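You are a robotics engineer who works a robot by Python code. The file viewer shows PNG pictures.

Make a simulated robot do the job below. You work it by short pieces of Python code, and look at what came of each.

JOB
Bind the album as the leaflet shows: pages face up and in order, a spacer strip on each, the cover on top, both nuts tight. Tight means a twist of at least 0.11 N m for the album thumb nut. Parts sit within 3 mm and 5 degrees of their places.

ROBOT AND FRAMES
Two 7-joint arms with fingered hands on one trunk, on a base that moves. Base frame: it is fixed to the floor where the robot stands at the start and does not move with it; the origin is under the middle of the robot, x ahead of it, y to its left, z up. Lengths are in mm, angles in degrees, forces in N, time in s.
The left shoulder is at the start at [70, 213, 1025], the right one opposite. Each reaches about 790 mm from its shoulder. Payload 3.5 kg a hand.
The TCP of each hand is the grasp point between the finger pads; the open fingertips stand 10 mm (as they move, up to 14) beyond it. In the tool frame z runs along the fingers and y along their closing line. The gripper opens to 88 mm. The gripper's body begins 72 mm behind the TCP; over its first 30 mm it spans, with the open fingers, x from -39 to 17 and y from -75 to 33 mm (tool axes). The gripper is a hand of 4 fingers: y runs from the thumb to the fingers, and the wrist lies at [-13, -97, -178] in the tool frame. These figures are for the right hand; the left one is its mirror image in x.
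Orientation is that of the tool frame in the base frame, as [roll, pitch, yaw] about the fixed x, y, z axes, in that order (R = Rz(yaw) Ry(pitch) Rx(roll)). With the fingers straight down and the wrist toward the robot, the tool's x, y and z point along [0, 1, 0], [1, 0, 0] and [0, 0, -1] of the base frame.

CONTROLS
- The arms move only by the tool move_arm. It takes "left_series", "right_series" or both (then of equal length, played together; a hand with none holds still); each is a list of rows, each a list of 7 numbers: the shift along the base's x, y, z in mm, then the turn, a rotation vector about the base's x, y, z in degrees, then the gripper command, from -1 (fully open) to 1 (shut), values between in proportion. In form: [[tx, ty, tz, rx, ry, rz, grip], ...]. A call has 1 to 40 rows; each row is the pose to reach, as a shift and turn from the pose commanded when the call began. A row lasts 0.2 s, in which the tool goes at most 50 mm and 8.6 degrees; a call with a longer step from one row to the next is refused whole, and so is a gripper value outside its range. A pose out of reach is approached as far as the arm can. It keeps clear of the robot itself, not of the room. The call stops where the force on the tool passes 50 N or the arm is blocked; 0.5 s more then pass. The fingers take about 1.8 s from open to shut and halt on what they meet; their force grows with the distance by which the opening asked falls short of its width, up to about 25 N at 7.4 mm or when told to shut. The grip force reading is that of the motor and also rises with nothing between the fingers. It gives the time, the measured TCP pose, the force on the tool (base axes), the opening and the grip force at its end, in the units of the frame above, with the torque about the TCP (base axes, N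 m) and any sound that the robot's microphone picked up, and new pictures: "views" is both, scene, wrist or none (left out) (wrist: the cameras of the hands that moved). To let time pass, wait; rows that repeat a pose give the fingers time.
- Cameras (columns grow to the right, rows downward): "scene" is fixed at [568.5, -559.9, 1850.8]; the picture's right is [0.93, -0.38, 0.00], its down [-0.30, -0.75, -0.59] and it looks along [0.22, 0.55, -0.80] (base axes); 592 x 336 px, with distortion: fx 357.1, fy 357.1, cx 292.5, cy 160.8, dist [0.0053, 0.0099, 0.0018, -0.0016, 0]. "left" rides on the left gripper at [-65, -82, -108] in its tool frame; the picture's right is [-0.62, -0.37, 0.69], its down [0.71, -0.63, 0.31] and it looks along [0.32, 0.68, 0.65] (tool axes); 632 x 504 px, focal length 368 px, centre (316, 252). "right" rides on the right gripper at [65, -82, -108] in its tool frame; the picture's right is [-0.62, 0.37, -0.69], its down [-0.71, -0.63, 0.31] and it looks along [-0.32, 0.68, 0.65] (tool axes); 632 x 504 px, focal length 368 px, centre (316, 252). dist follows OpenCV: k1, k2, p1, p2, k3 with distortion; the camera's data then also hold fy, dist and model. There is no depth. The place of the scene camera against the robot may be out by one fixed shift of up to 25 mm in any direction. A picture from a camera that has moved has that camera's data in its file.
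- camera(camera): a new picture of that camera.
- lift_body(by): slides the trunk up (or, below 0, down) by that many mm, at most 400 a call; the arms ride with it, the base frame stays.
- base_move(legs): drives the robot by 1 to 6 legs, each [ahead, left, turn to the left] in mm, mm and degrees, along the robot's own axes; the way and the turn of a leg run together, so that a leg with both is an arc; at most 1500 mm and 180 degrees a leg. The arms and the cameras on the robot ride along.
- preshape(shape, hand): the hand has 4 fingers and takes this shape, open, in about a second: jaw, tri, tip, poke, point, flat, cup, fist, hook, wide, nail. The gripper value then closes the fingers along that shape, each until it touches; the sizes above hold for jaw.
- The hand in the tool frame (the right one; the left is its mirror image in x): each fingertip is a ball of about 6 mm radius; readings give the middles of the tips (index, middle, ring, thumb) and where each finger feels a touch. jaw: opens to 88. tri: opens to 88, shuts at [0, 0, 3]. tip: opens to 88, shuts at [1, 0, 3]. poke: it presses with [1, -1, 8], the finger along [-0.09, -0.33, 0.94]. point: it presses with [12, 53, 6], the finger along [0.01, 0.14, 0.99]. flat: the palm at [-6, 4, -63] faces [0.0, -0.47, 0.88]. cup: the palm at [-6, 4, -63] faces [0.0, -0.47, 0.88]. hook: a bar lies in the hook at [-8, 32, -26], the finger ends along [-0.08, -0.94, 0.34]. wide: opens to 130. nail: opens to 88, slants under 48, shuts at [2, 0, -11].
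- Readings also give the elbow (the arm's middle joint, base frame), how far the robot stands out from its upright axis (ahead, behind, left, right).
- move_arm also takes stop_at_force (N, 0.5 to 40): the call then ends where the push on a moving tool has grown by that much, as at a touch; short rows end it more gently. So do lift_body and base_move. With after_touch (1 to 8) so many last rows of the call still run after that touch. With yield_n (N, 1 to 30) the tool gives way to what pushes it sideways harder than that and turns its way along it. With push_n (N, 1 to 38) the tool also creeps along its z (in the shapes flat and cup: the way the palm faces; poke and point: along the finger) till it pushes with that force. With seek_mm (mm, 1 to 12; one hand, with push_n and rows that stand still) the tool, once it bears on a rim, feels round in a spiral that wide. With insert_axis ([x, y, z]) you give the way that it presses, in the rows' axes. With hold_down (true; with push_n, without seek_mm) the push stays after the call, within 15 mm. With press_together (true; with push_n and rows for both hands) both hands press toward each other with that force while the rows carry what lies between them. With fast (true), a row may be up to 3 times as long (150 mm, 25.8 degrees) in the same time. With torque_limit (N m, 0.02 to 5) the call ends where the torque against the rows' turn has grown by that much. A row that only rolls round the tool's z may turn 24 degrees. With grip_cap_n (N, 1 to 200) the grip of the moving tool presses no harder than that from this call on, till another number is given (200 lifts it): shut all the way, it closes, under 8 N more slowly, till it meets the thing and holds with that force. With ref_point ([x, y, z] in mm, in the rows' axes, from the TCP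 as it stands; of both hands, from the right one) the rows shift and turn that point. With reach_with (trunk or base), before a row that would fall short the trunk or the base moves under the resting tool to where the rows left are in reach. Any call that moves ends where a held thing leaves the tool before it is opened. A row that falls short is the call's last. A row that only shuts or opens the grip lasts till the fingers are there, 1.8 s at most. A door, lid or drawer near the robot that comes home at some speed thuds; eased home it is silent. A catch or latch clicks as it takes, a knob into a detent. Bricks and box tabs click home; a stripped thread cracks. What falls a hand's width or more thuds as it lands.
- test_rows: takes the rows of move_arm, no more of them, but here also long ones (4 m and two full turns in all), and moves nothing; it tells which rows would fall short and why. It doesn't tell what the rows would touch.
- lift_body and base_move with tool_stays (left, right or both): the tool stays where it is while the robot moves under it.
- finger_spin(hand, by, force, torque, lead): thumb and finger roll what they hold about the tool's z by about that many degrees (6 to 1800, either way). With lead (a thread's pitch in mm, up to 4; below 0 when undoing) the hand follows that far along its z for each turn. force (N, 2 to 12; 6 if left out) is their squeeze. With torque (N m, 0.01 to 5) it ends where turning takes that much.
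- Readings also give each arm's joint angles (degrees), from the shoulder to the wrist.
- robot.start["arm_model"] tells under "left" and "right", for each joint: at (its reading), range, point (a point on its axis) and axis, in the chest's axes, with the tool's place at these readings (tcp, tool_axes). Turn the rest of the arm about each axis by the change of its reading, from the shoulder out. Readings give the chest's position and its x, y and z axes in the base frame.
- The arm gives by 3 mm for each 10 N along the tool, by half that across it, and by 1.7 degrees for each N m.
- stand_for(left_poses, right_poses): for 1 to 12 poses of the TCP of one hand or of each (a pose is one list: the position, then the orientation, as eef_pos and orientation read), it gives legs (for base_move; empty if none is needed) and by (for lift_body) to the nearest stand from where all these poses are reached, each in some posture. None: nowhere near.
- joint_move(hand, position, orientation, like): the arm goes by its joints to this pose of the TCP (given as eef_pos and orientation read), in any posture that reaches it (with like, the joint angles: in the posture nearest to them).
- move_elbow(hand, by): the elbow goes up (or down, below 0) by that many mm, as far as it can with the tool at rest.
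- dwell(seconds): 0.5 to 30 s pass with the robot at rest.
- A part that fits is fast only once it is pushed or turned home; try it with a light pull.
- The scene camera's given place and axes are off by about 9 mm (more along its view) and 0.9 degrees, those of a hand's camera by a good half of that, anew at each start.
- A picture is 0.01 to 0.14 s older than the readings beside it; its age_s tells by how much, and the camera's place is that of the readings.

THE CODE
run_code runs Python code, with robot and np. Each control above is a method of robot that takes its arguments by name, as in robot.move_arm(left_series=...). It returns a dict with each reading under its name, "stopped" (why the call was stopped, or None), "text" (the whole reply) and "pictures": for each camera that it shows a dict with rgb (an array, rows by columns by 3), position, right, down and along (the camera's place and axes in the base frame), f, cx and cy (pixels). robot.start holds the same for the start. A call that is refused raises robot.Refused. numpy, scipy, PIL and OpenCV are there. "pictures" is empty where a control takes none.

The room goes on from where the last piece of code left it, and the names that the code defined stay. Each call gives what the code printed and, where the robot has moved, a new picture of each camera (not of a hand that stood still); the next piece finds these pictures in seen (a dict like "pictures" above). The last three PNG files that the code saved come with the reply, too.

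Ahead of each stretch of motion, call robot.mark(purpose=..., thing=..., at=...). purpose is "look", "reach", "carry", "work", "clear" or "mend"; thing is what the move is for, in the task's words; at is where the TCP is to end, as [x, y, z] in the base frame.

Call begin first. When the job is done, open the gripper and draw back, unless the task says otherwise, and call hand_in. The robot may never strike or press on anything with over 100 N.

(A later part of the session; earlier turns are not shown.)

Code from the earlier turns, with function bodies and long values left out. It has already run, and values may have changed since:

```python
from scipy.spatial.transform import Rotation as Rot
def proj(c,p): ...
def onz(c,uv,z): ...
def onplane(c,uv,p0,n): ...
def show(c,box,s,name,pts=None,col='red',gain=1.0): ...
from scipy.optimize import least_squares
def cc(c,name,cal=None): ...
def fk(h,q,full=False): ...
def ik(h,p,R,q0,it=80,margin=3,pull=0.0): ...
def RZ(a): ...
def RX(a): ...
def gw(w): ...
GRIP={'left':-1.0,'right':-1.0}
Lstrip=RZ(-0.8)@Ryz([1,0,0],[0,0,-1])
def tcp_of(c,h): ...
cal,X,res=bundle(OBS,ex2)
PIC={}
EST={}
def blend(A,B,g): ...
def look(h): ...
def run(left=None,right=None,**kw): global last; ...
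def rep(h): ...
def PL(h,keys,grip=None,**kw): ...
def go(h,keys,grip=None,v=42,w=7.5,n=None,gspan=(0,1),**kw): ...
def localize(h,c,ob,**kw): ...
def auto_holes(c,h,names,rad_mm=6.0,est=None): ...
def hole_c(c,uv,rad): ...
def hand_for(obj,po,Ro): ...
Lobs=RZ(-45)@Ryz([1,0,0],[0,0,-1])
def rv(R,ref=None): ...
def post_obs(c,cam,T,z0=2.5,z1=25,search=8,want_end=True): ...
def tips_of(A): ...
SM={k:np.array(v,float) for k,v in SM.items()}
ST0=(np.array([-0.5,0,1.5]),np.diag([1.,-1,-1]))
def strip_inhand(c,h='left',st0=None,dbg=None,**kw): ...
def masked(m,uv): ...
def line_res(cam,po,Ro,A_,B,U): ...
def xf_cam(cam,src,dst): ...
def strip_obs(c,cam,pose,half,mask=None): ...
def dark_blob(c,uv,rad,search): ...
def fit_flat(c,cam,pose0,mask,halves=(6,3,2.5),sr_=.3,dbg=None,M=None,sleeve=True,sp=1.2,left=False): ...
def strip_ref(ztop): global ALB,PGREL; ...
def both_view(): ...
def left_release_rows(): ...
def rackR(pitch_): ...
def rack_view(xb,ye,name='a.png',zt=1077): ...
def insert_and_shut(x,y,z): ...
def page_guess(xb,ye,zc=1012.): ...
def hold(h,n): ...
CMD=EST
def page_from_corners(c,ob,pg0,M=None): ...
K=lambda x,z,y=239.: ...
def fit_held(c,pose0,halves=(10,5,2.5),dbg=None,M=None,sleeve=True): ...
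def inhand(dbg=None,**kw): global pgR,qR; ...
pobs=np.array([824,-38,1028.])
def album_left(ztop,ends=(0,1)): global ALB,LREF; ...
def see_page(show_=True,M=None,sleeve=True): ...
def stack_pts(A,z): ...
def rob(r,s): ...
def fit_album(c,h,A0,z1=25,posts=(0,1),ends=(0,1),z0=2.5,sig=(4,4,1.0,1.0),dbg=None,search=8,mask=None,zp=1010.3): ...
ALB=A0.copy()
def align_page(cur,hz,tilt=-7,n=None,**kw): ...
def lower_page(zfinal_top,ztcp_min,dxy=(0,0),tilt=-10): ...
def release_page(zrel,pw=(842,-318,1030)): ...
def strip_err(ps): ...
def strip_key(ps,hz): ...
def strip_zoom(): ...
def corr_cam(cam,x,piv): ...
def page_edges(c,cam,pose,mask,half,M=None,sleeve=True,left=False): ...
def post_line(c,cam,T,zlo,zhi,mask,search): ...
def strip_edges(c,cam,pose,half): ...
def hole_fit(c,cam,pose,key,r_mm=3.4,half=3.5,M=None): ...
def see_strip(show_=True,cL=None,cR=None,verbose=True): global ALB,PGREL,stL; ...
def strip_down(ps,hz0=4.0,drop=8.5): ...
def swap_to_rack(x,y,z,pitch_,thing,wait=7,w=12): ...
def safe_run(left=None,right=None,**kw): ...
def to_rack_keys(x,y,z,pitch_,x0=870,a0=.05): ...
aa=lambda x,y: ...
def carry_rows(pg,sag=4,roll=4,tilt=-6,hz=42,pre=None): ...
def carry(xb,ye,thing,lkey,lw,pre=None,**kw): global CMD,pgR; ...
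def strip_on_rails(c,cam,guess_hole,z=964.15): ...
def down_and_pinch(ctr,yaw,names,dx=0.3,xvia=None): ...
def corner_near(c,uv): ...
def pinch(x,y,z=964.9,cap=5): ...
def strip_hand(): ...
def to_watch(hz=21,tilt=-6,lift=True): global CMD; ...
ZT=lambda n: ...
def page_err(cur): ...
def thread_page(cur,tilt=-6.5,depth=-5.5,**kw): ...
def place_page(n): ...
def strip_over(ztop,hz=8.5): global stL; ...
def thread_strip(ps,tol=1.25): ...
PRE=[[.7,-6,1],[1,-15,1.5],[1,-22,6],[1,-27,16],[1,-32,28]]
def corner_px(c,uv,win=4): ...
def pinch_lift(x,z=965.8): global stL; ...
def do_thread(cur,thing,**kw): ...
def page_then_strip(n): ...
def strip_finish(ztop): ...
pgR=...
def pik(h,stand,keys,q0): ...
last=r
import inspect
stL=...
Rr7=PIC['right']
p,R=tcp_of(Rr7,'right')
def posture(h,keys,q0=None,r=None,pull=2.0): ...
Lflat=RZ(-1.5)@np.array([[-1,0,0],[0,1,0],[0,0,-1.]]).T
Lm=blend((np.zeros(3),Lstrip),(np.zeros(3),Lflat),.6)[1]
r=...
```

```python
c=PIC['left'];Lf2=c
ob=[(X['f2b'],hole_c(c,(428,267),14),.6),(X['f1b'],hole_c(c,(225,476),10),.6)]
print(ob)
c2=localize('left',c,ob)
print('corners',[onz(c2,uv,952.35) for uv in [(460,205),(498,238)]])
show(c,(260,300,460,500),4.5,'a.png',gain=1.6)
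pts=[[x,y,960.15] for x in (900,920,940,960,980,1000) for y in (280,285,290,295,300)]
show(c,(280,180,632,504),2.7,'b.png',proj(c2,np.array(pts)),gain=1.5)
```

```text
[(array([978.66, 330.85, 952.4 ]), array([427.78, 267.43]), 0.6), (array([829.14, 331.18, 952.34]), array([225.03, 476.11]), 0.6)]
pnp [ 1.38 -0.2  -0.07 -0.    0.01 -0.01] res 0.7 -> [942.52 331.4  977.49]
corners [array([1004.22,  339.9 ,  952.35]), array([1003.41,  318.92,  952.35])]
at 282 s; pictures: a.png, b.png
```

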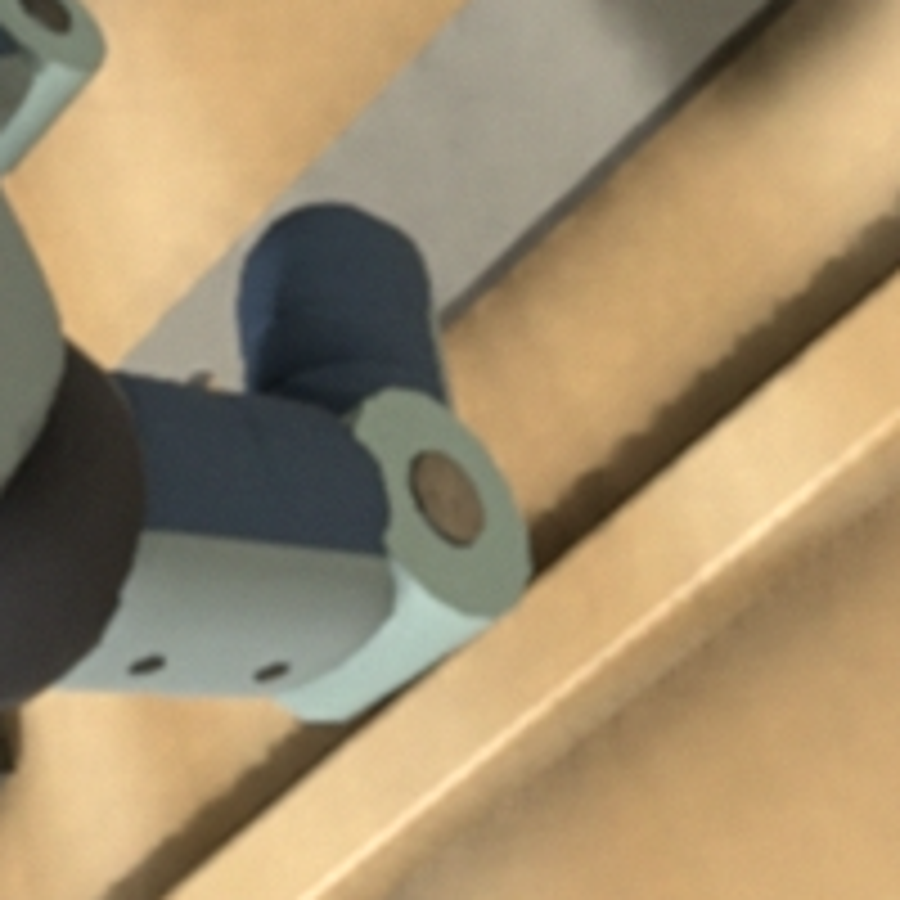

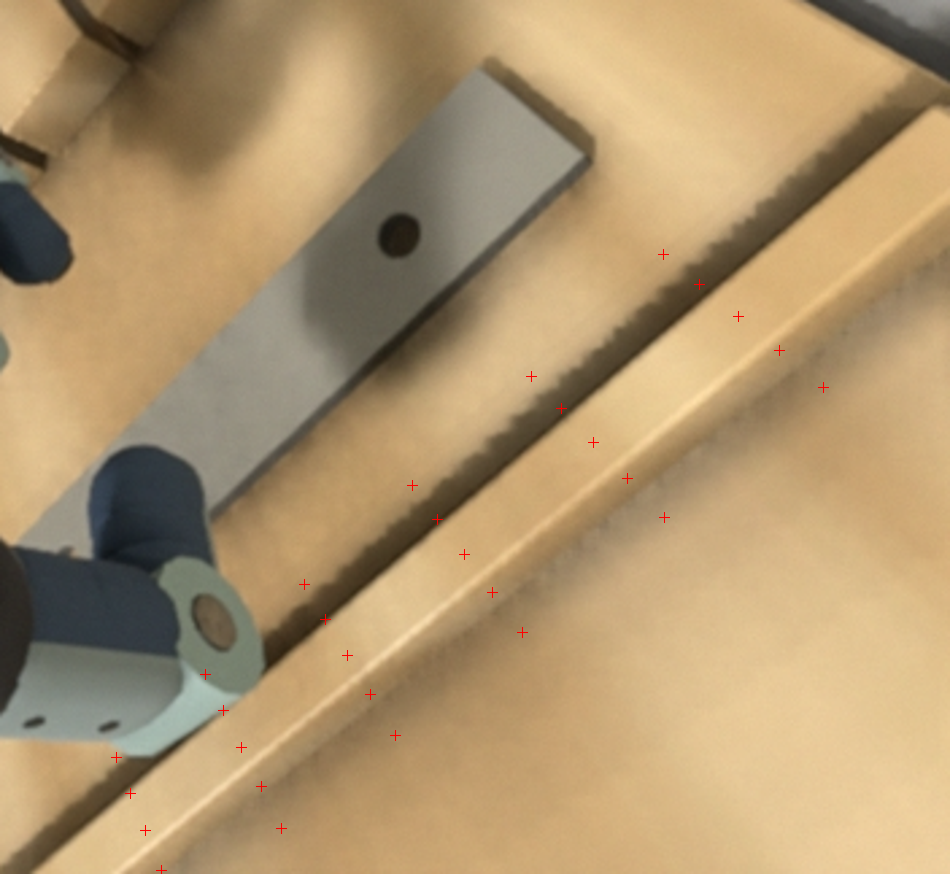

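```python
p,R=EST['left']
for dx in (-7,-8.5):
    f=lambda uv:R.T@(onplane(c2,uv,p+R@[dx,0,0],R[:,0])-p)
    print(f((359.3,410.7)),f((260+480/4.5,300+618/4.5)),f((260+530/4.5,300+570/4.5)),f((260+410/4.5,300+390/4.5)))
f=lambda uv:R.T@(onplane(c2,uv,p+R@[-1.4,0,0],R[:,0])-p)
print('tip',f((335,360)),f((260+330/4.5,300+203/4.5)),f((260+425/4.5,300+260/4.5)),f((260+242/4.5,300+300/4.5)))
print('index',f((293,272)))
print(proj(c2,p+R@np.array([-1.4,-22.5,-11.3])),proj(c2,p+R@np.array([-1.8,21.6,-9.8])))
```

```text
[ -7.   -42.92 -18.92] [ -7.   -49.92 -21.09] [ -7.   -47.25 -14.29] [ -7.   -35.77 -17.39]
[ -8.5  -43.91 -21.24] [ -8.5  -50.71 -23.35] [ -8.5  -48.12 -16.74] [ -8.5  -36.96 -19.76]
tip [ -1.4  -21.85 -10.22] [ -1.4  -15.44  -7.17] [ -1.4  -19.33   1.45] [ -1.4  -25.79 -21.95]
index [ -1.4   20.04 -10.04]
[333.56 361.32] [292.78 268.85]
at 282 s; pictures: none, as the robot has not moved
```

```python
pts=[[x,y,z] for x in (900,930,960,990,1020) for y,z in ((400,948.3),(410,948.3),(420,948.3),(410,972))]
show(c,(230,60,430,270),4.5,'a.png',proj(c2,np.array(pts)),gain=1.7)
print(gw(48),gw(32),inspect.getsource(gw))
```

```text
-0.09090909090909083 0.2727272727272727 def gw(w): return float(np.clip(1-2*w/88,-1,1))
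at 282 s; pictures: a.png
```

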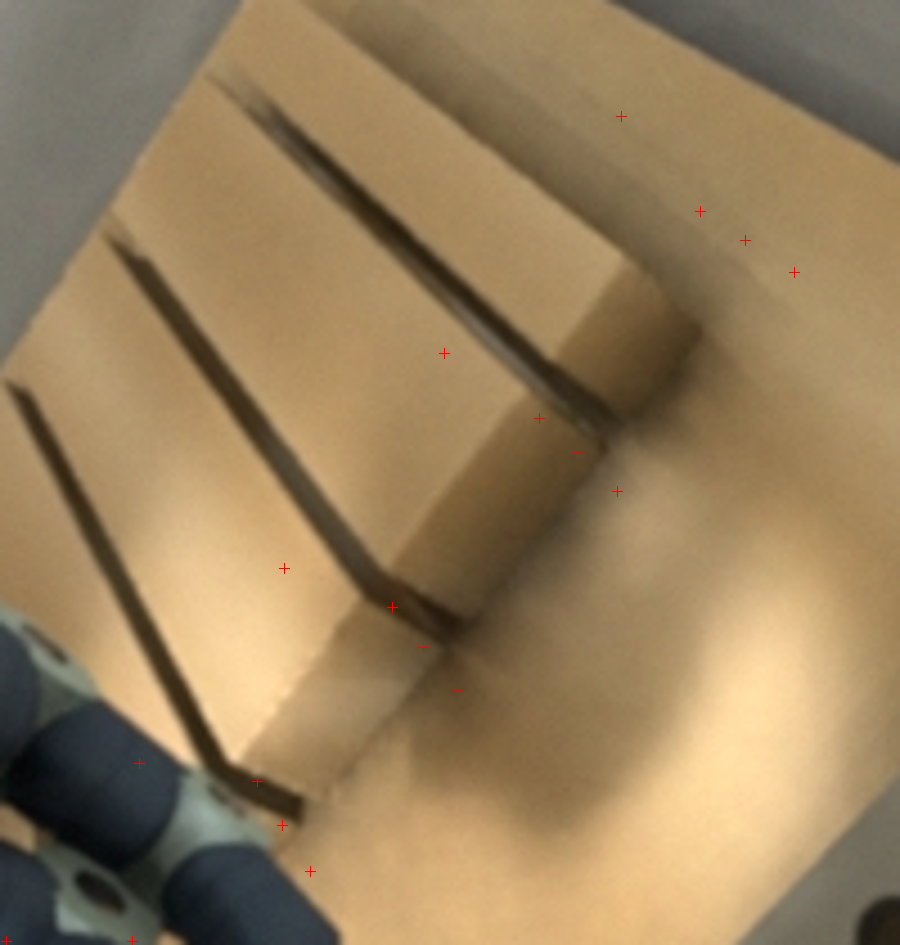

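```python
robot.mark(purpose='reach',thing='spacer strip',at=[938,342.5,957.5])
r=go('left',[(np.array([938,342.3,964.]),Lflat)],grip=gw(50),n=4,gspan=(0,.6),stop_at_force=5)
print(r['left_fingertips'])
c=PIC['left']
ob=auto_holes(c,'left',['f2b','f1b']);print(ob)
c2=localize('left',c,ob)
```

```text
left t=282.8 est [937.73 342.38 963.81] innov [-2.73  0.77 -1.88] stopped=None F[-0.3, -0.1, -0.1] T[0.01, -0.02, -0.01] w=49.8 f=0.0
[[0.1, 30.9, -8.7], [7.1, -3.4, -39.3], [21.0, -6.6, -46.1], [-0.4, -31.2, -9.8]]
[(array([978.66, 330.85, 952.4 ]), array([439.26, 266.34]), 0.6)]
pnp [ 0.92  0.12 -0.05  0.   -0.    0.  ] res 0.5 -> [936.69 343.26 962.16]
at 283 s; pictures: scene, left
```

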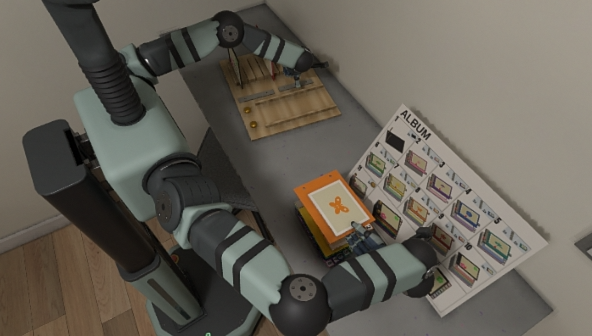

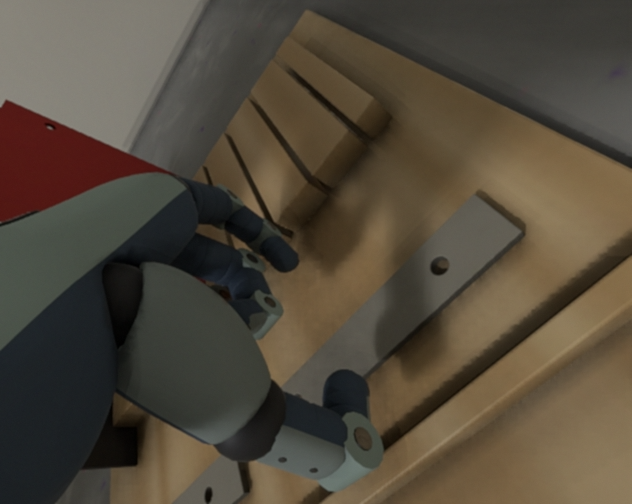

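```python
EST['left']=(np.array([937.3,343.0,963.4]),EST['left'][1])
robot.mark(purpose='work',thing='spacer strip',at=[937.3,359,947])
r=go('left',[(np.array([937.3,347.5,950.]),Lflat)],grip=gw(32),n=4,gspan=(0,.6),stop_at_force=5)
g=GRIP['left']
r=run(left=[[0,0,0,0,0,0,g]]*3,push_n=2.5);rep('left');print(r['left_fingertips'],r['left_mean force'])
```

```text
left t=284.1 est [937.02 347.39 949.97] innov [-2.81 -1.13 -0.32] stopped=None F[0.4, -0.3, -0.6] T[0.0, 0.0, -0.02] w=33.2 f=0.2
left t=285.1 est [936.23 346.9  946.7 ] innov [-0.79 -0.49 -3.27] stopped=None F[0.2, -0.8, 1.1] T[-0.01, 0.0, 0.0] w=31.7 f=0.1
   touch [None, None, None, [-0.3, -20.0, -4.9]]
[[-1.2, 21.7, -9.8], [6.8, -2.5, -40.6], [21.8, -5.7, -45.9], [-1.0, -21.5, -12.2]] [0.25, 0.15, 0.37]
at 285 s; pictures: scene, left
```

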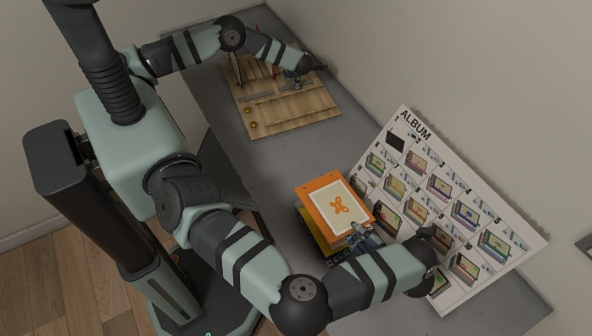

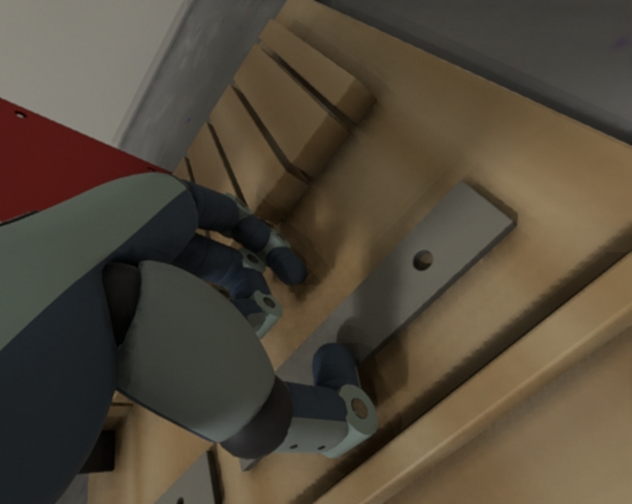

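```python
r=run(left=[[0,3,0,0,0,0,g],[0,7,0,0,0,0,g],[0,10.5,0,0,0,0,g],[0,12,0,0,0,0,g]],push_n=2);rep('left');print(r['left_fingertips'])
c=PIC['left'];cam=cc(c,'left');p,R=tcp_of(c,'left');print(p)
```

```text
left t=286.4 est [936.6  358.14 947.97] innov [ 0.37 -0.75  1.27] stopped=None F[-0.7, -1.6, 3.7] T[-0.1, 0.0, -0.01] w=32.3 f=0.0
   touch [None, None, None, [1.6, -17.9, -4.9]]
[[-1.2, 21.7, -9.8], [6.8, -2.5, -40.6], [21.8, -5.7, -45.9], [-1.7, -22.8, -10.7]]
[937.46 357.65 948.21]
at 286 s; pictures: scene, left
```

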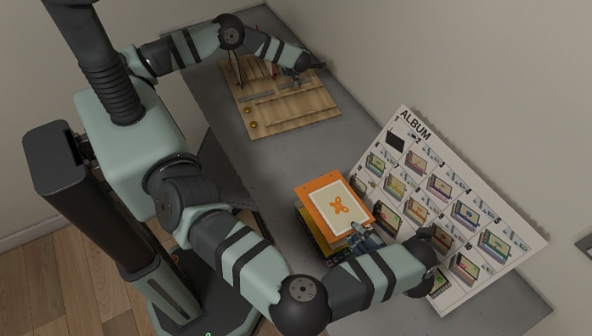

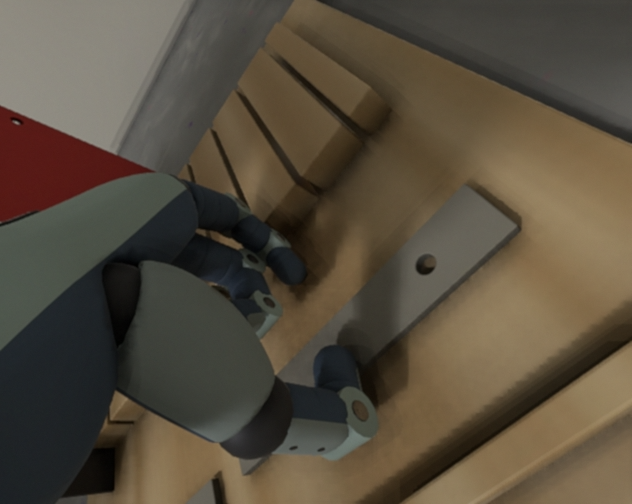

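```python
def strip_in_tool(c,zt,g_hole,dbg=False):
    """strip lying level, top at tool z=zt"""
    cam=cc(c,'left');p,R=tcp_of(c,'left');p0=p+R@[0,0,zt]
    h=onplane(cam,hole_c(c,g_hole,16),p0,R[:,2]);Ro=R@ST0[1];po=h-Ro@SM['H1']
    for it,half in enumerate((10,5,2.5)):
        eS=strip_edges(c,cam,(po,Ro),half);hL=hole_fit(c,cam,(po,Ro),'H1',half=6 if it==0 else 3)
        def f(x):
            Rr_=Rot.from_rotvec(np.radians(x[3:])).as_matrix()@Ro;pp_=po+x[:3];s=(5,2,1)[it]
            return np.r_[rob(line_res(cam,pp_,Rr_,*eS),s)/.7,rob(proj(cam,pp_+Rr_@SM['H1'])-hL,s)/.3 if hL is not None else [],rv(R.T@Rr_,ST0[1])/[.4,.4,5],((R.T@(pp_-p))[2]-zt)/.4]
        s_=least_squares(f,np.zeros(6));po=po+s_.x[:3];Ro=Rot.from_rotvec(np.radians(s_.x[3:])).as_matrix()@Ro
    o=(R.T@(po-p),R.T@Ro);print('strip in tool',o[0],rv(o[1],ST0[1]),np.median(np.abs(s_.fun)).round(2),len(eS[0]))
    if dbg: show(c,(220,160,540,490),2.8,'a.png',np.vstack([eS[2],proj(cam,np.array([po+Ro@v for v in SM.values()]))]),gain=1.7)
    return o
o=strip_in_tool(c,-4.9,(426,264),True);print(SM,ST0)
```

```text
strip in tool [ -1.56 -15.58  -3.71] [ 0.01  0.27 -0.45] 0.36 28
{'E1': array([-65., -11.,   0.]), 'E2': array([-65.,  11.,   0.]), 'F1': array([ 65., -11.,   0.]), 'F2': array([65., 11.,  0.]), 'H1': array([-40.,   0.,   0.]), 'H2': array([40.,  0.,  0.])} (array([-0.5,  0. ,  1.5]), array([[ 1.,  0.,  0.],
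       [ 0., -1.,  0.],
       [ 0.,  0., -1.]]))
at 286 s; pictures: a.png
```

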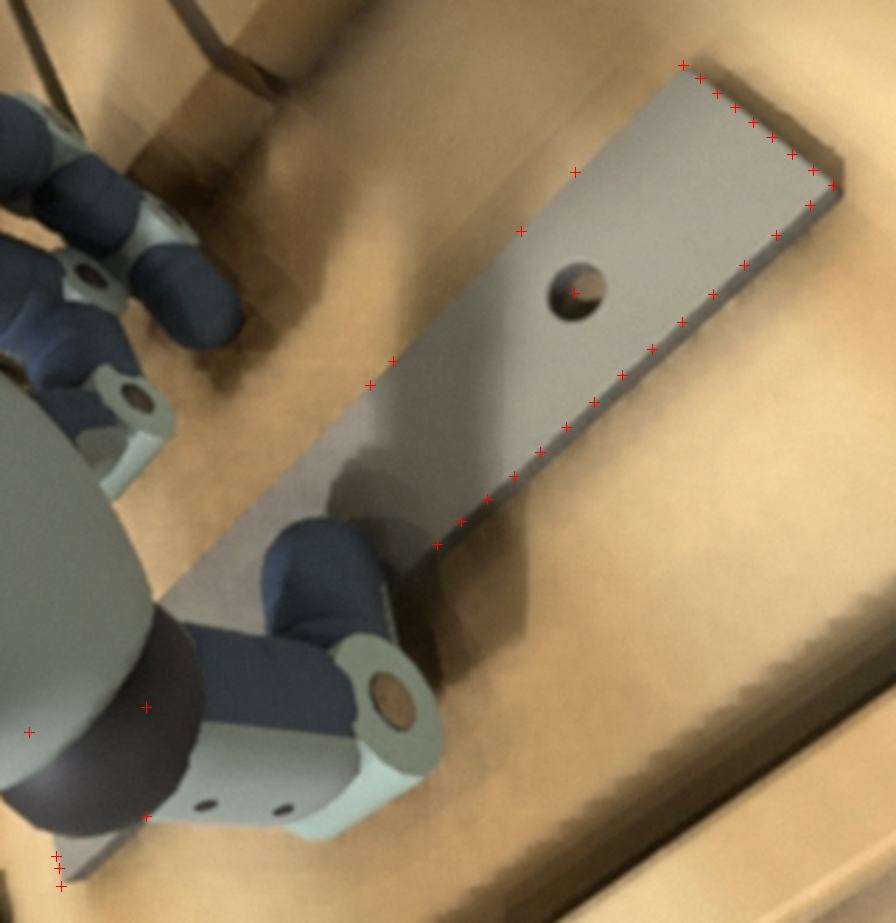

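```python
cam=cc(c,'left');p,R=tcp_of(c,'left')
print([R.T@(onplane(cam,uv,p+R@[0,0,-12.1],R[:,2])-p) for uv in [(420,488.6),(540,402)]])
robot.mark(purpose='reach',thing='spacer strip',at=[937,345.3,944])
r=run(left=[[0,0,3.5,0,0,0,g],[0,-7,4,0,0,0,g],[0,-13.2,3,0,0,0,g],[0,-13.2,1,0,0,0,g]]);rep('left')
r=run(left=[[0,0,0,0,0,0,g]]*5,push_n=3);rep('left');print(r['left_fingertips'],r['left_mean force'])
o=strip_in_tool(PIC['left'],-8.5,(400,225),True)
```

```text
[array([ -8.37, -63.06, -12.1 ]), array([-42.56, -62.75, -12.1 ])]
left t=287.7 est [936.53 344.83 948.67] innov [-0.79 -1.15 -2.96] stopped=None F[0.2, 0.5, 0.5] T[-0.03, 0.01, -0.02] w=31.8 f=0.1
left t=288.9 est [935.05 345.57 944.4 ] innov [-1.48  0.74 -4.28] stopped=None F[-0.3, 0.1, 2.9] T[0.05, -0.02, -0.01] w=32.3 f=0.0
   touch [[-4.0, 18.8, -3.9], None, None, [2.8, -19.1, -3.9]]
[[-1.4, 22.4, -10.7], [6.8, -2.5, -40.6], [21.8, -5.7, -45.9], [-1.0, -22.2, -11.6]] [0.04, 0.17, 1.59]
strip in tool [-0.44 -2.   -7.91] [ 0.04 -0.25 -0.71] 0.49 29
at 289 s; pictures: scene, left, a.png
```

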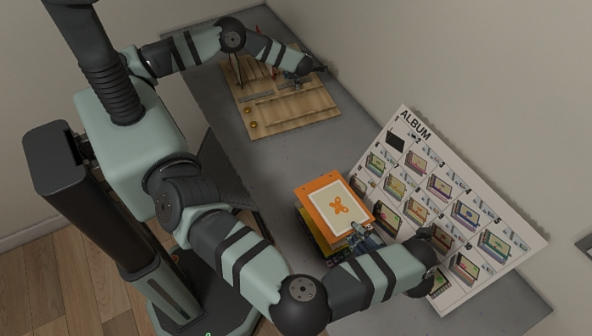

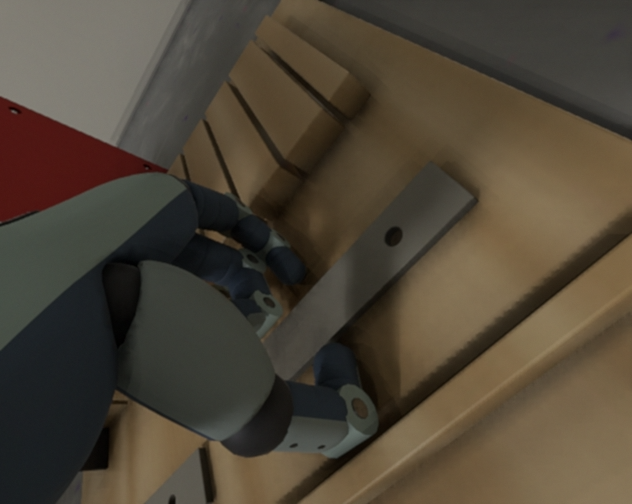

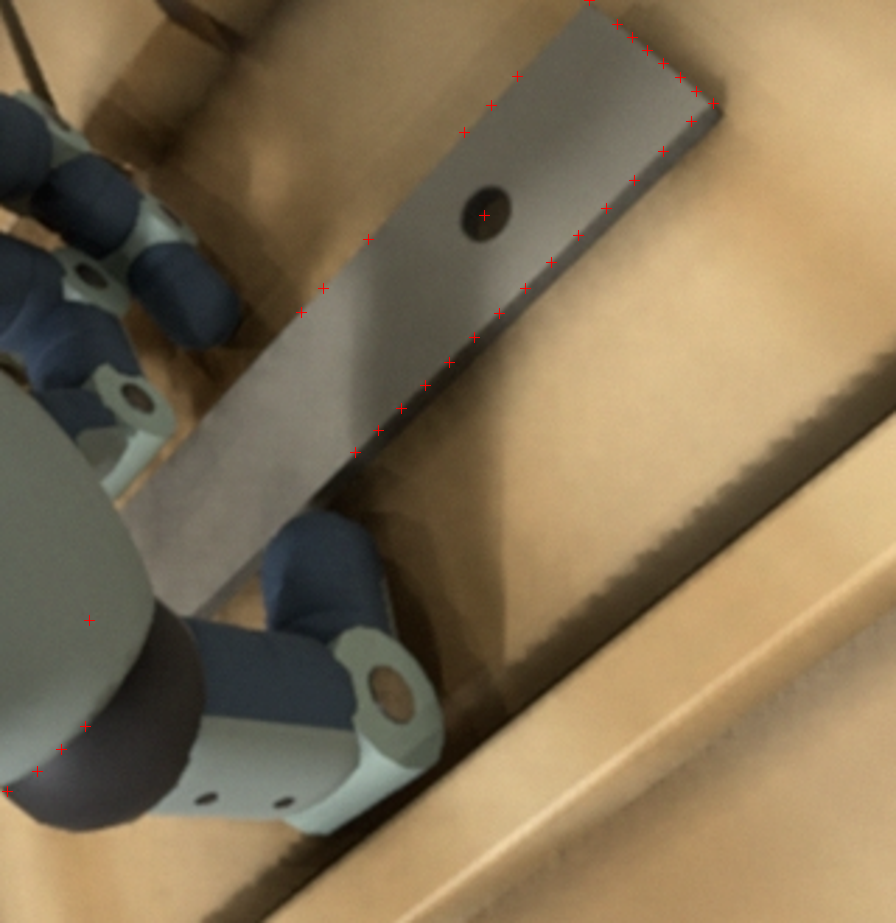

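```python
r=run(left=[[0,0,0,0,0,0,1]],grip_cap_n=5,push_n=3);rep('left');print(r['left_fingertips'])
robot.mark(purpose='carry',thing='spacer strip',at=[935,345.5,960])
r=run(left=[[0,0,6,0,0,0,1],[0,0,14,0,0,0,1]]);rep('left');print(r['left_fingertips'])
show(PIC['left'],(220,130,540,490),2.8,'a.png',gain=1.7)
```

```text
left t=289.6 est [935.98 344.45 944.11] innov [ 0.93 -1.12 -0.29] stopped=None F[0.7, -0.1, 1.4] T[0.01, -0.02, -0.03] w=24.0 f=0.1
   touch [[-4.7, 11.6, -4.4], None, None, [-0.7, -17.1, -6.0]]
[[-1.3, 16.6, -11.1], [6.8, -2.5, -40.6], [21.8, -5.7, -45.9], [-0.9, -18.5, -11.5]]
left t=290.5 est [935.85 344.36 957.93] innov [-1.3  -0.93 -1.87] stopped=None F[0.0, 0.5, 0.2] T[-0.02, -0.01, -0.02] w=14.9 f=0.1
[[-1.8, 11.9, -10.6], [6.8, -2.5, -40.6], [20.4, -5.5, -46.8], [-1.4, -14.2, -12.4]]
at 291 s; pictures: scene, left, a.png
```

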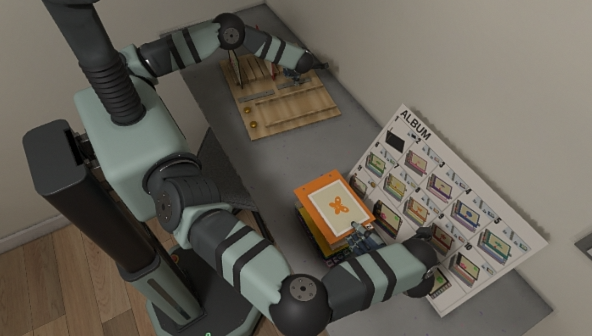

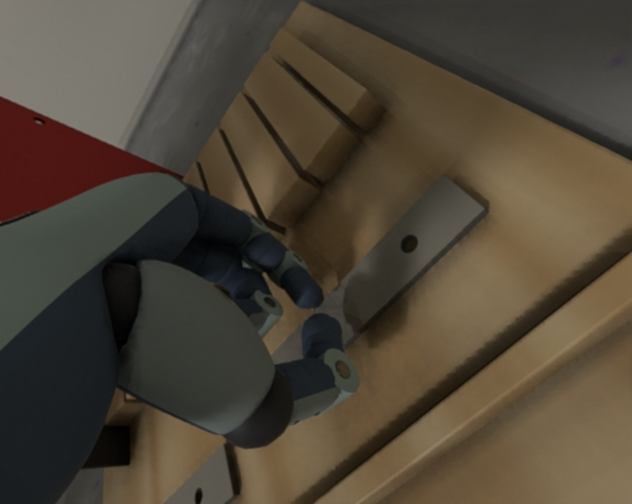

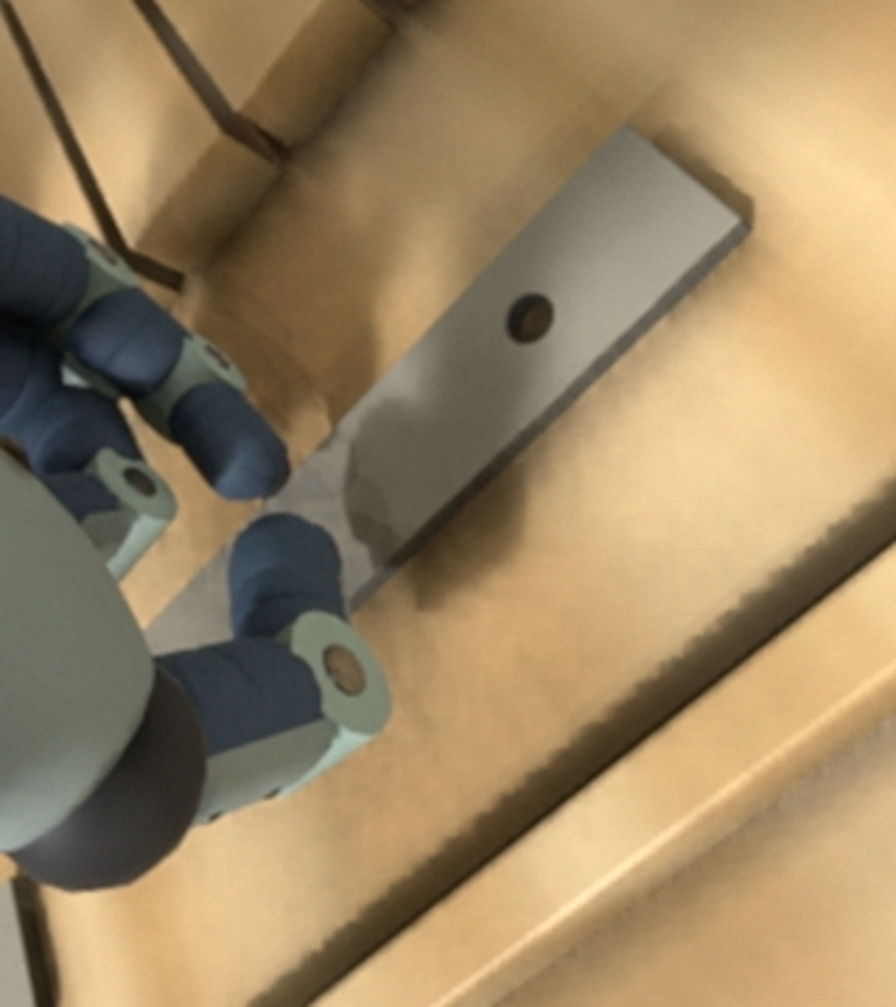

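```python
o=strip_in_tool(PIC['left'],6.0,(409,243))
g=gw(32);dx=-(o[0][0]+1.2);dy=o[0][1]+1.5
print(dx,dy)
robot.mark(purpose='mend',thing='spacer strip',at=[936,345,944])
r=run(left=[[0,0,0,0,0,0,g],[dx,dy,-6,0,0,0,g],[dx,dy,-10.5,0,0,0,g]]);rep('left')
r=run(left=[[0,0,0,0,0,0,g]]*4,push_n=3);rep('left')
o=strip_in_tool(PIC['left'],-8,(394,236))
```

```text
strip in tool [-0.22  1.27  5.83] [-0.17  0.13 -0.47] 0.22 28
-0.9756244973421856 2.77076019883221
left t=292.4 est [934.9  347.13 947.31] innov [ 0.22  0.08 -1.17] stopped=None F[0.7, 0.3, -0.6] T[-0.01, 0.0, 0.02] w=31.5 f=0.1
left t=293.4 est [935.1  345.9  944.17] innov [ 0.2  -1.24 -3.14] stopped=None F[0.0, 1.3, 3.3] T[0.03, -0.03, -0.02] w=31.6 f=0.1
   touch [[-3.8, 18.6, -3.8], None, None, None]
strip in tool [-0.78 -1.88 -7.57] [ 0.03 -0.15 -0.87] 0.38 29
at 293 s; pictures: scene, left
```

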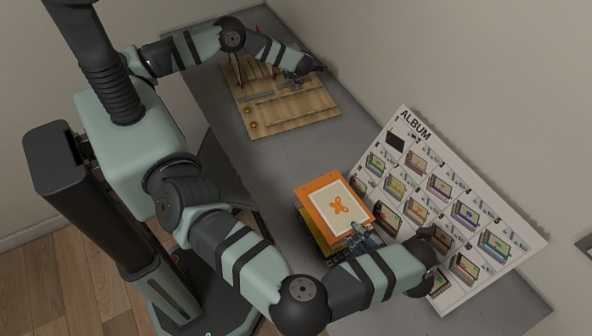

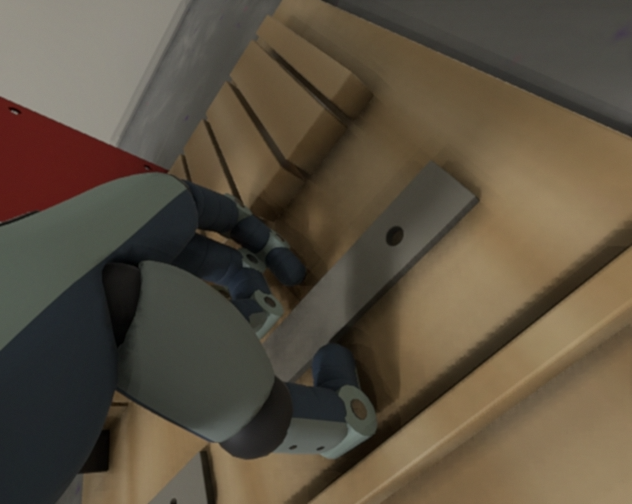

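```python
r=run(left=[[0,0,0,0,0,0,1]]*8,grip_cap_n=5,push_n=3);rep('left');print(r['left_fingertips'])
show(PIC['left'],(220,130,540,490),2.8,'a.png',gain=1.7)
```

```text
left t=295.4 est [935.27 345.7  944.06] innov [ 0.16 -0.2  -0.11] stopped=None F[0.0, 0.3, 2.0] T[0.02, 0.01, 0.0] w=17.8 f=5.1
   touch [[-1.1, 9.6, -6.4], None, None, [-1.8, -12.6, -6.4]]
[[-1.9, 13.5, -11.1], [6.7, -2.9, -46.4], [21.3, -4.8, -52.8], [-2.2, -15.9, -12.3]]
at 295 s; pictures: scene, left, a.png
```

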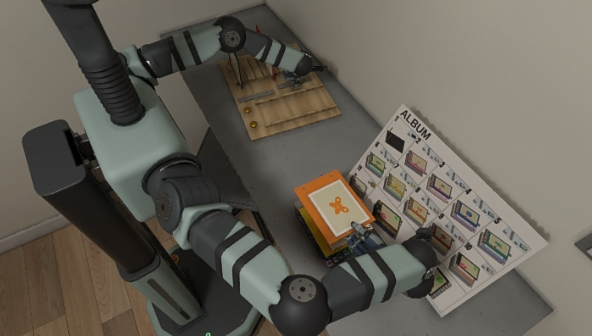

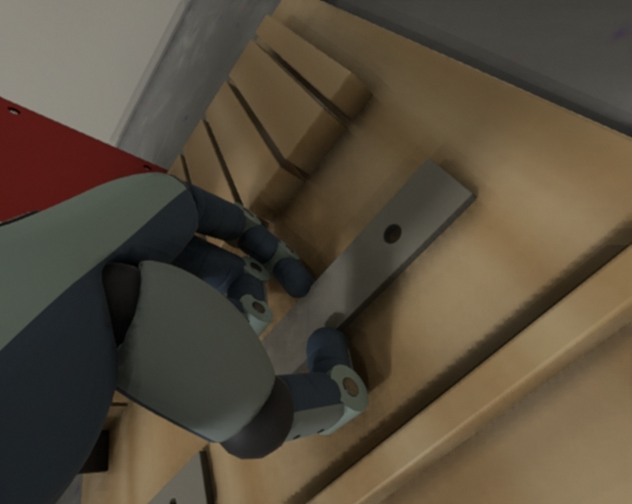

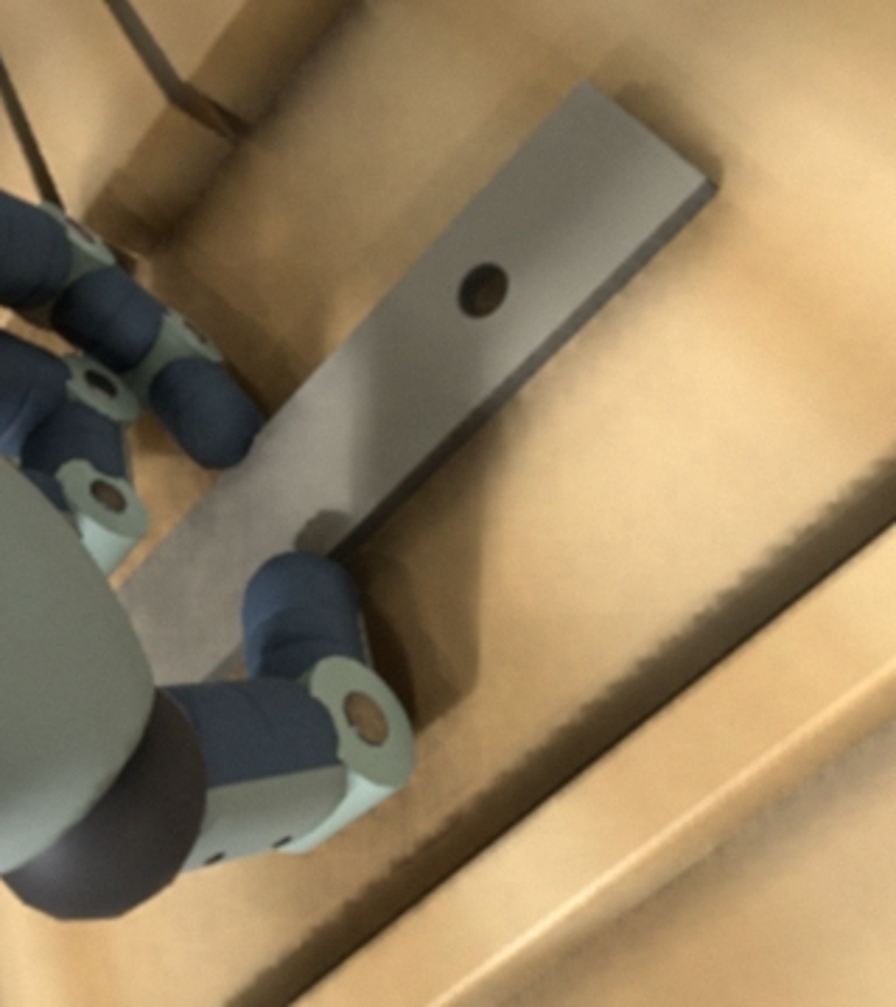

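```python
robot.mark(purpose='carry',thing='spacer strip',at=[935,345.5,958])
r=run(left=[[0,0,6,0,0,0,1],[0,0,14,0,0,0,1]]);rep('left');print(r['left_fingertips'])
def strip_hand(dbg=False):
    global SZ
    c=look('left');cam=cc(c,'left');p,R=tcp_of(c,'left');po,Ro=p+R@stL[0],R@stL[1]
    for it,half in enumerate((10,5,2.5)):
        eS=strip_edges(c,cam,(po,Ro),half);hL=hole_fit(c,cam,(po,Ro),'H1',half=6 if it==0 else 3)
        def f(x):
            Rr_=Rot.from_rotvec(np.radians(x[3:])).as_matrix()@Ro;pp_=po+x[:3];s=(5,2,1)[it]
            return np.r_[rob(line_res(cam,pp_,Rr_,*eS),s)/.7,rob(proj(cam,pp_+Rr_@SM['H1'])-hL,s)/.3 if hL is not None else [],(rv(R.T@Rr_,ST0[1]))/[2.5,4,4],(R.T@(pp_-p)-[-1,SY,SZ])/[6,.9,.9]]
        s_=least_squares(f,np.zeros(6));po=po+s_.x[:3];Ro=Rot.from_rotvec(np.radians(s_.x[3:])).as_matrix()@Ro
    o=(R.T@(po-p),R.T@Ro);print('strip in hand',o[0],rv(o[1],ST0[1]),np.median(np.abs(s_.fun)).round(2),len(eS[0]),hL)
    if dbg: show(c,(220,130,540,490),2.8,'a.png',np.vstack([eS[2],proj(cam,np.array([po+Ro@v for v in SM.values()]))]),gain=1.7)
    return o
SY,SZ=-1.2,-7.5
stL=(np.array([-1,SY,SZ]),ST0[1]);stL=strip_hand(True)
```

```text
left t=296.2 est [935.24 345.87 958.  ] innov [-0.24  1.74 -0.61] stopped=None F[-0.5, 0.5, -0.2] T[0.02, 0.0, -0.01] w=17.4 f=5.1
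   touch [[0.4, 10.0, -6.7], None, None, [0.6, -11.9, -5.9]]
[[-1.5, 13.6, -10.1], [6.8, -1.8, -48.5], [21.2, -4.3, -54.3], [-2.2, -16.4, -10.6]]
strip in hand [-0.89 -1.98 -7.4 ] [-1.46 -4.75  0.13] 0.42 24 [398.76 238.22]
at 296 s; pictures: scene, left, a.png
```

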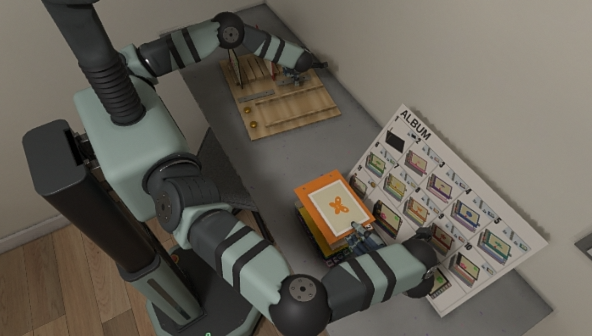

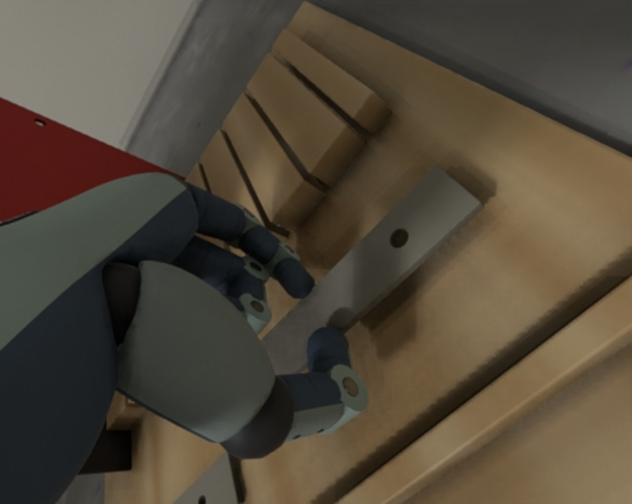

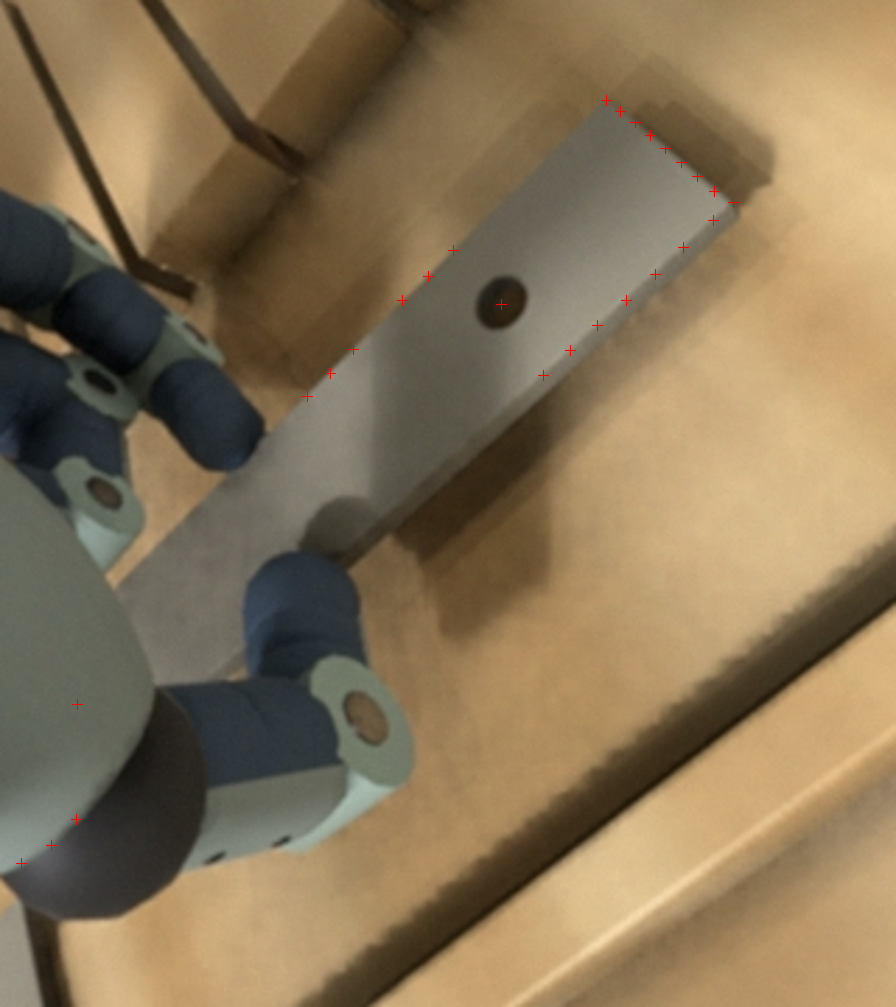

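```python
stL=strip_hand();stL=strip_hand(True);print(PIC['left'].keys())
```

```text
strip in hand [-0.87 -1.91 -7.4 ] [-1.25 -4.91  0.17] 0.48 25 [398.78 238.28]
strip in hand [-0.87 -1.88 -7.37] [-1.3  -4.88  0.14] 0.48 25 [398.77 238.27]
dict_keys(['position', 'right', 'down', 'along', 'f', 'cx', 'cy', 'age_s', 'rgb'])
at 296 s; pictures: a.png
```

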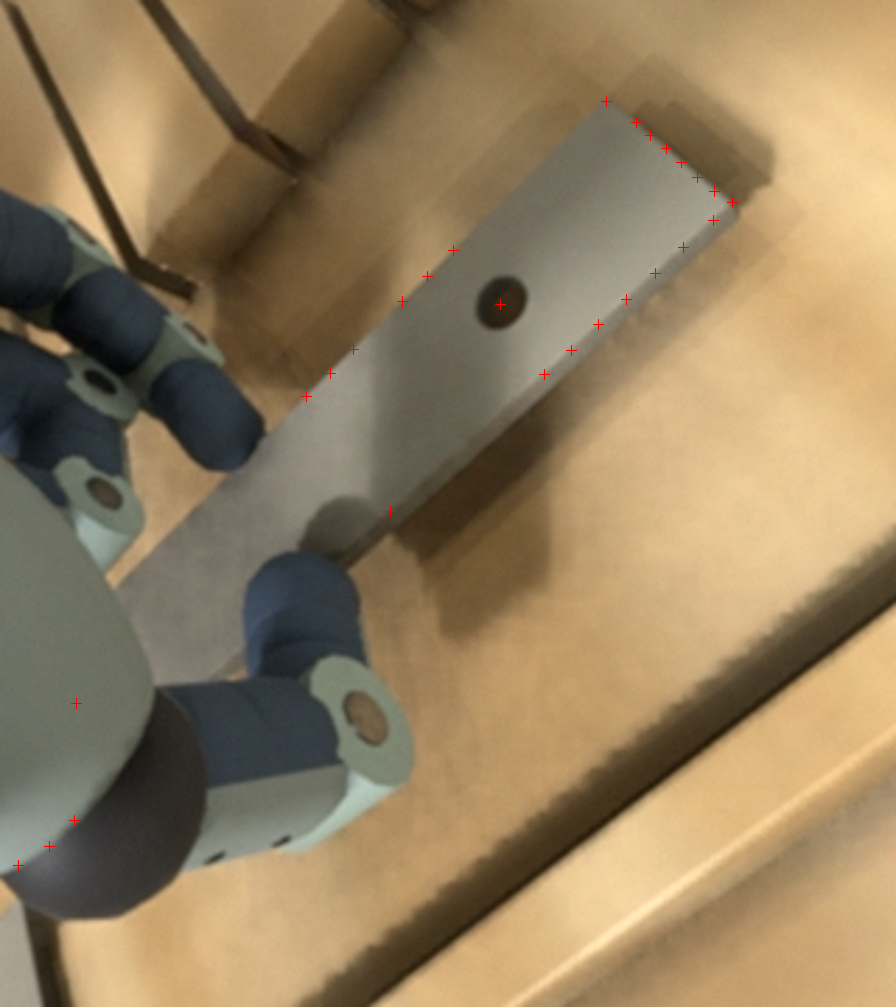

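```python
def to_watch_flat(x1,hz=21,tilt=-6):
    global CMD
    CMD=EST;p0,R0=EST['left']
    keys=[(p0+[0,-22,16],R0),(np.array([x1,262,985.]),RZ(-12)@R0),(np.array([(x1+824)/2,95,1005.]),Lstrip),(pobs,Lobs)]
    rowsL=PL('left',keys,v=22,w=5.2)
    rowsR=PL('right',[hand_for(pgR,ALB[:3]+[0,0,hz],RZ(ALB[3])@RX(tilt))],n=6)
    robot.mark(purpose='carry',thing='spacer strip',at=list(pobs))
    r=safe_run(left=rowsL,right=hold('right',len(rowsL)-6)+rowsR)
    if r['stopped']: raise RuntimeError(r['stopped'])
    return r
print(*inhand(halves=(16,8,3)))
r=to_watch_flat(925);stL=strip_hand();album_left(ZT(6)+4); print(*inhand(halves=(16,8,3))); cur=see_page()
```

```text
[  4.38  -1.22 150.02] [ 0.69  3.83 -5.4 ] (0.61, 0, 106)
left t=302.6 est [ 823.62  -37.87 1027.05] innov [-0.76  0.25 -1.9 ] stopped=None F[-0.1, 1.0, -0.6] T[-0.01, -0.02, 0.0] w=17.3 f=4.7
   touch [[1.2, 10.3, -6.1], None, None, [1.5, -11.7, -5.0]]
   q [133.2, -9.1, 47.7, 106.8, 14.0, 3.7, -27.3]
right t=302.6 est [ 832.91 -283.57 1046.74] innov [ 0.09 -0.52  0.79] stopped=None F[0.3, 0.1, -0.4] T[-0.02, 0.0, -0.01] w=1.6 f=25.1
   touch [[5.5, 1.9, 2.3], [-7.7, 1.7, 2.9], [-22.7, 2.1, -0.1], [-1.3, -5.0, 1.9]]
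   q [146.2, 79.1, 22.8, 86.0, 72.3, -55.6, 5.4]
strip in hand [-1.   -1.09 -5.31] [-1.37 -9.94 -0.17] 0.23 38 [406.14 243.17]
album(L) [ 812.23 -136.29 1011.36    4.77] (0.2, 1, 36)
[  4.92   3.1  150.12] [-1.15  0.94 -5.61] (0.55, 0, 105)
in hand [  5.11   2.92 149.52] [-1.23  0.83 -5.59] (0.51, 0, 89) | rot R [-7.8  -2.84 -0.14] L [-7.34 -2.75  0.38] (np.float64(0.58), 1, 31) L-R [ 0.41 -1.42  0.81] drift [-0.  0.]
   H-tip [ 0.66 -2.46 14.77] [ 0.57 -1.68 18.57]
at 303 s; pictures: scene, right, left, a.png
```

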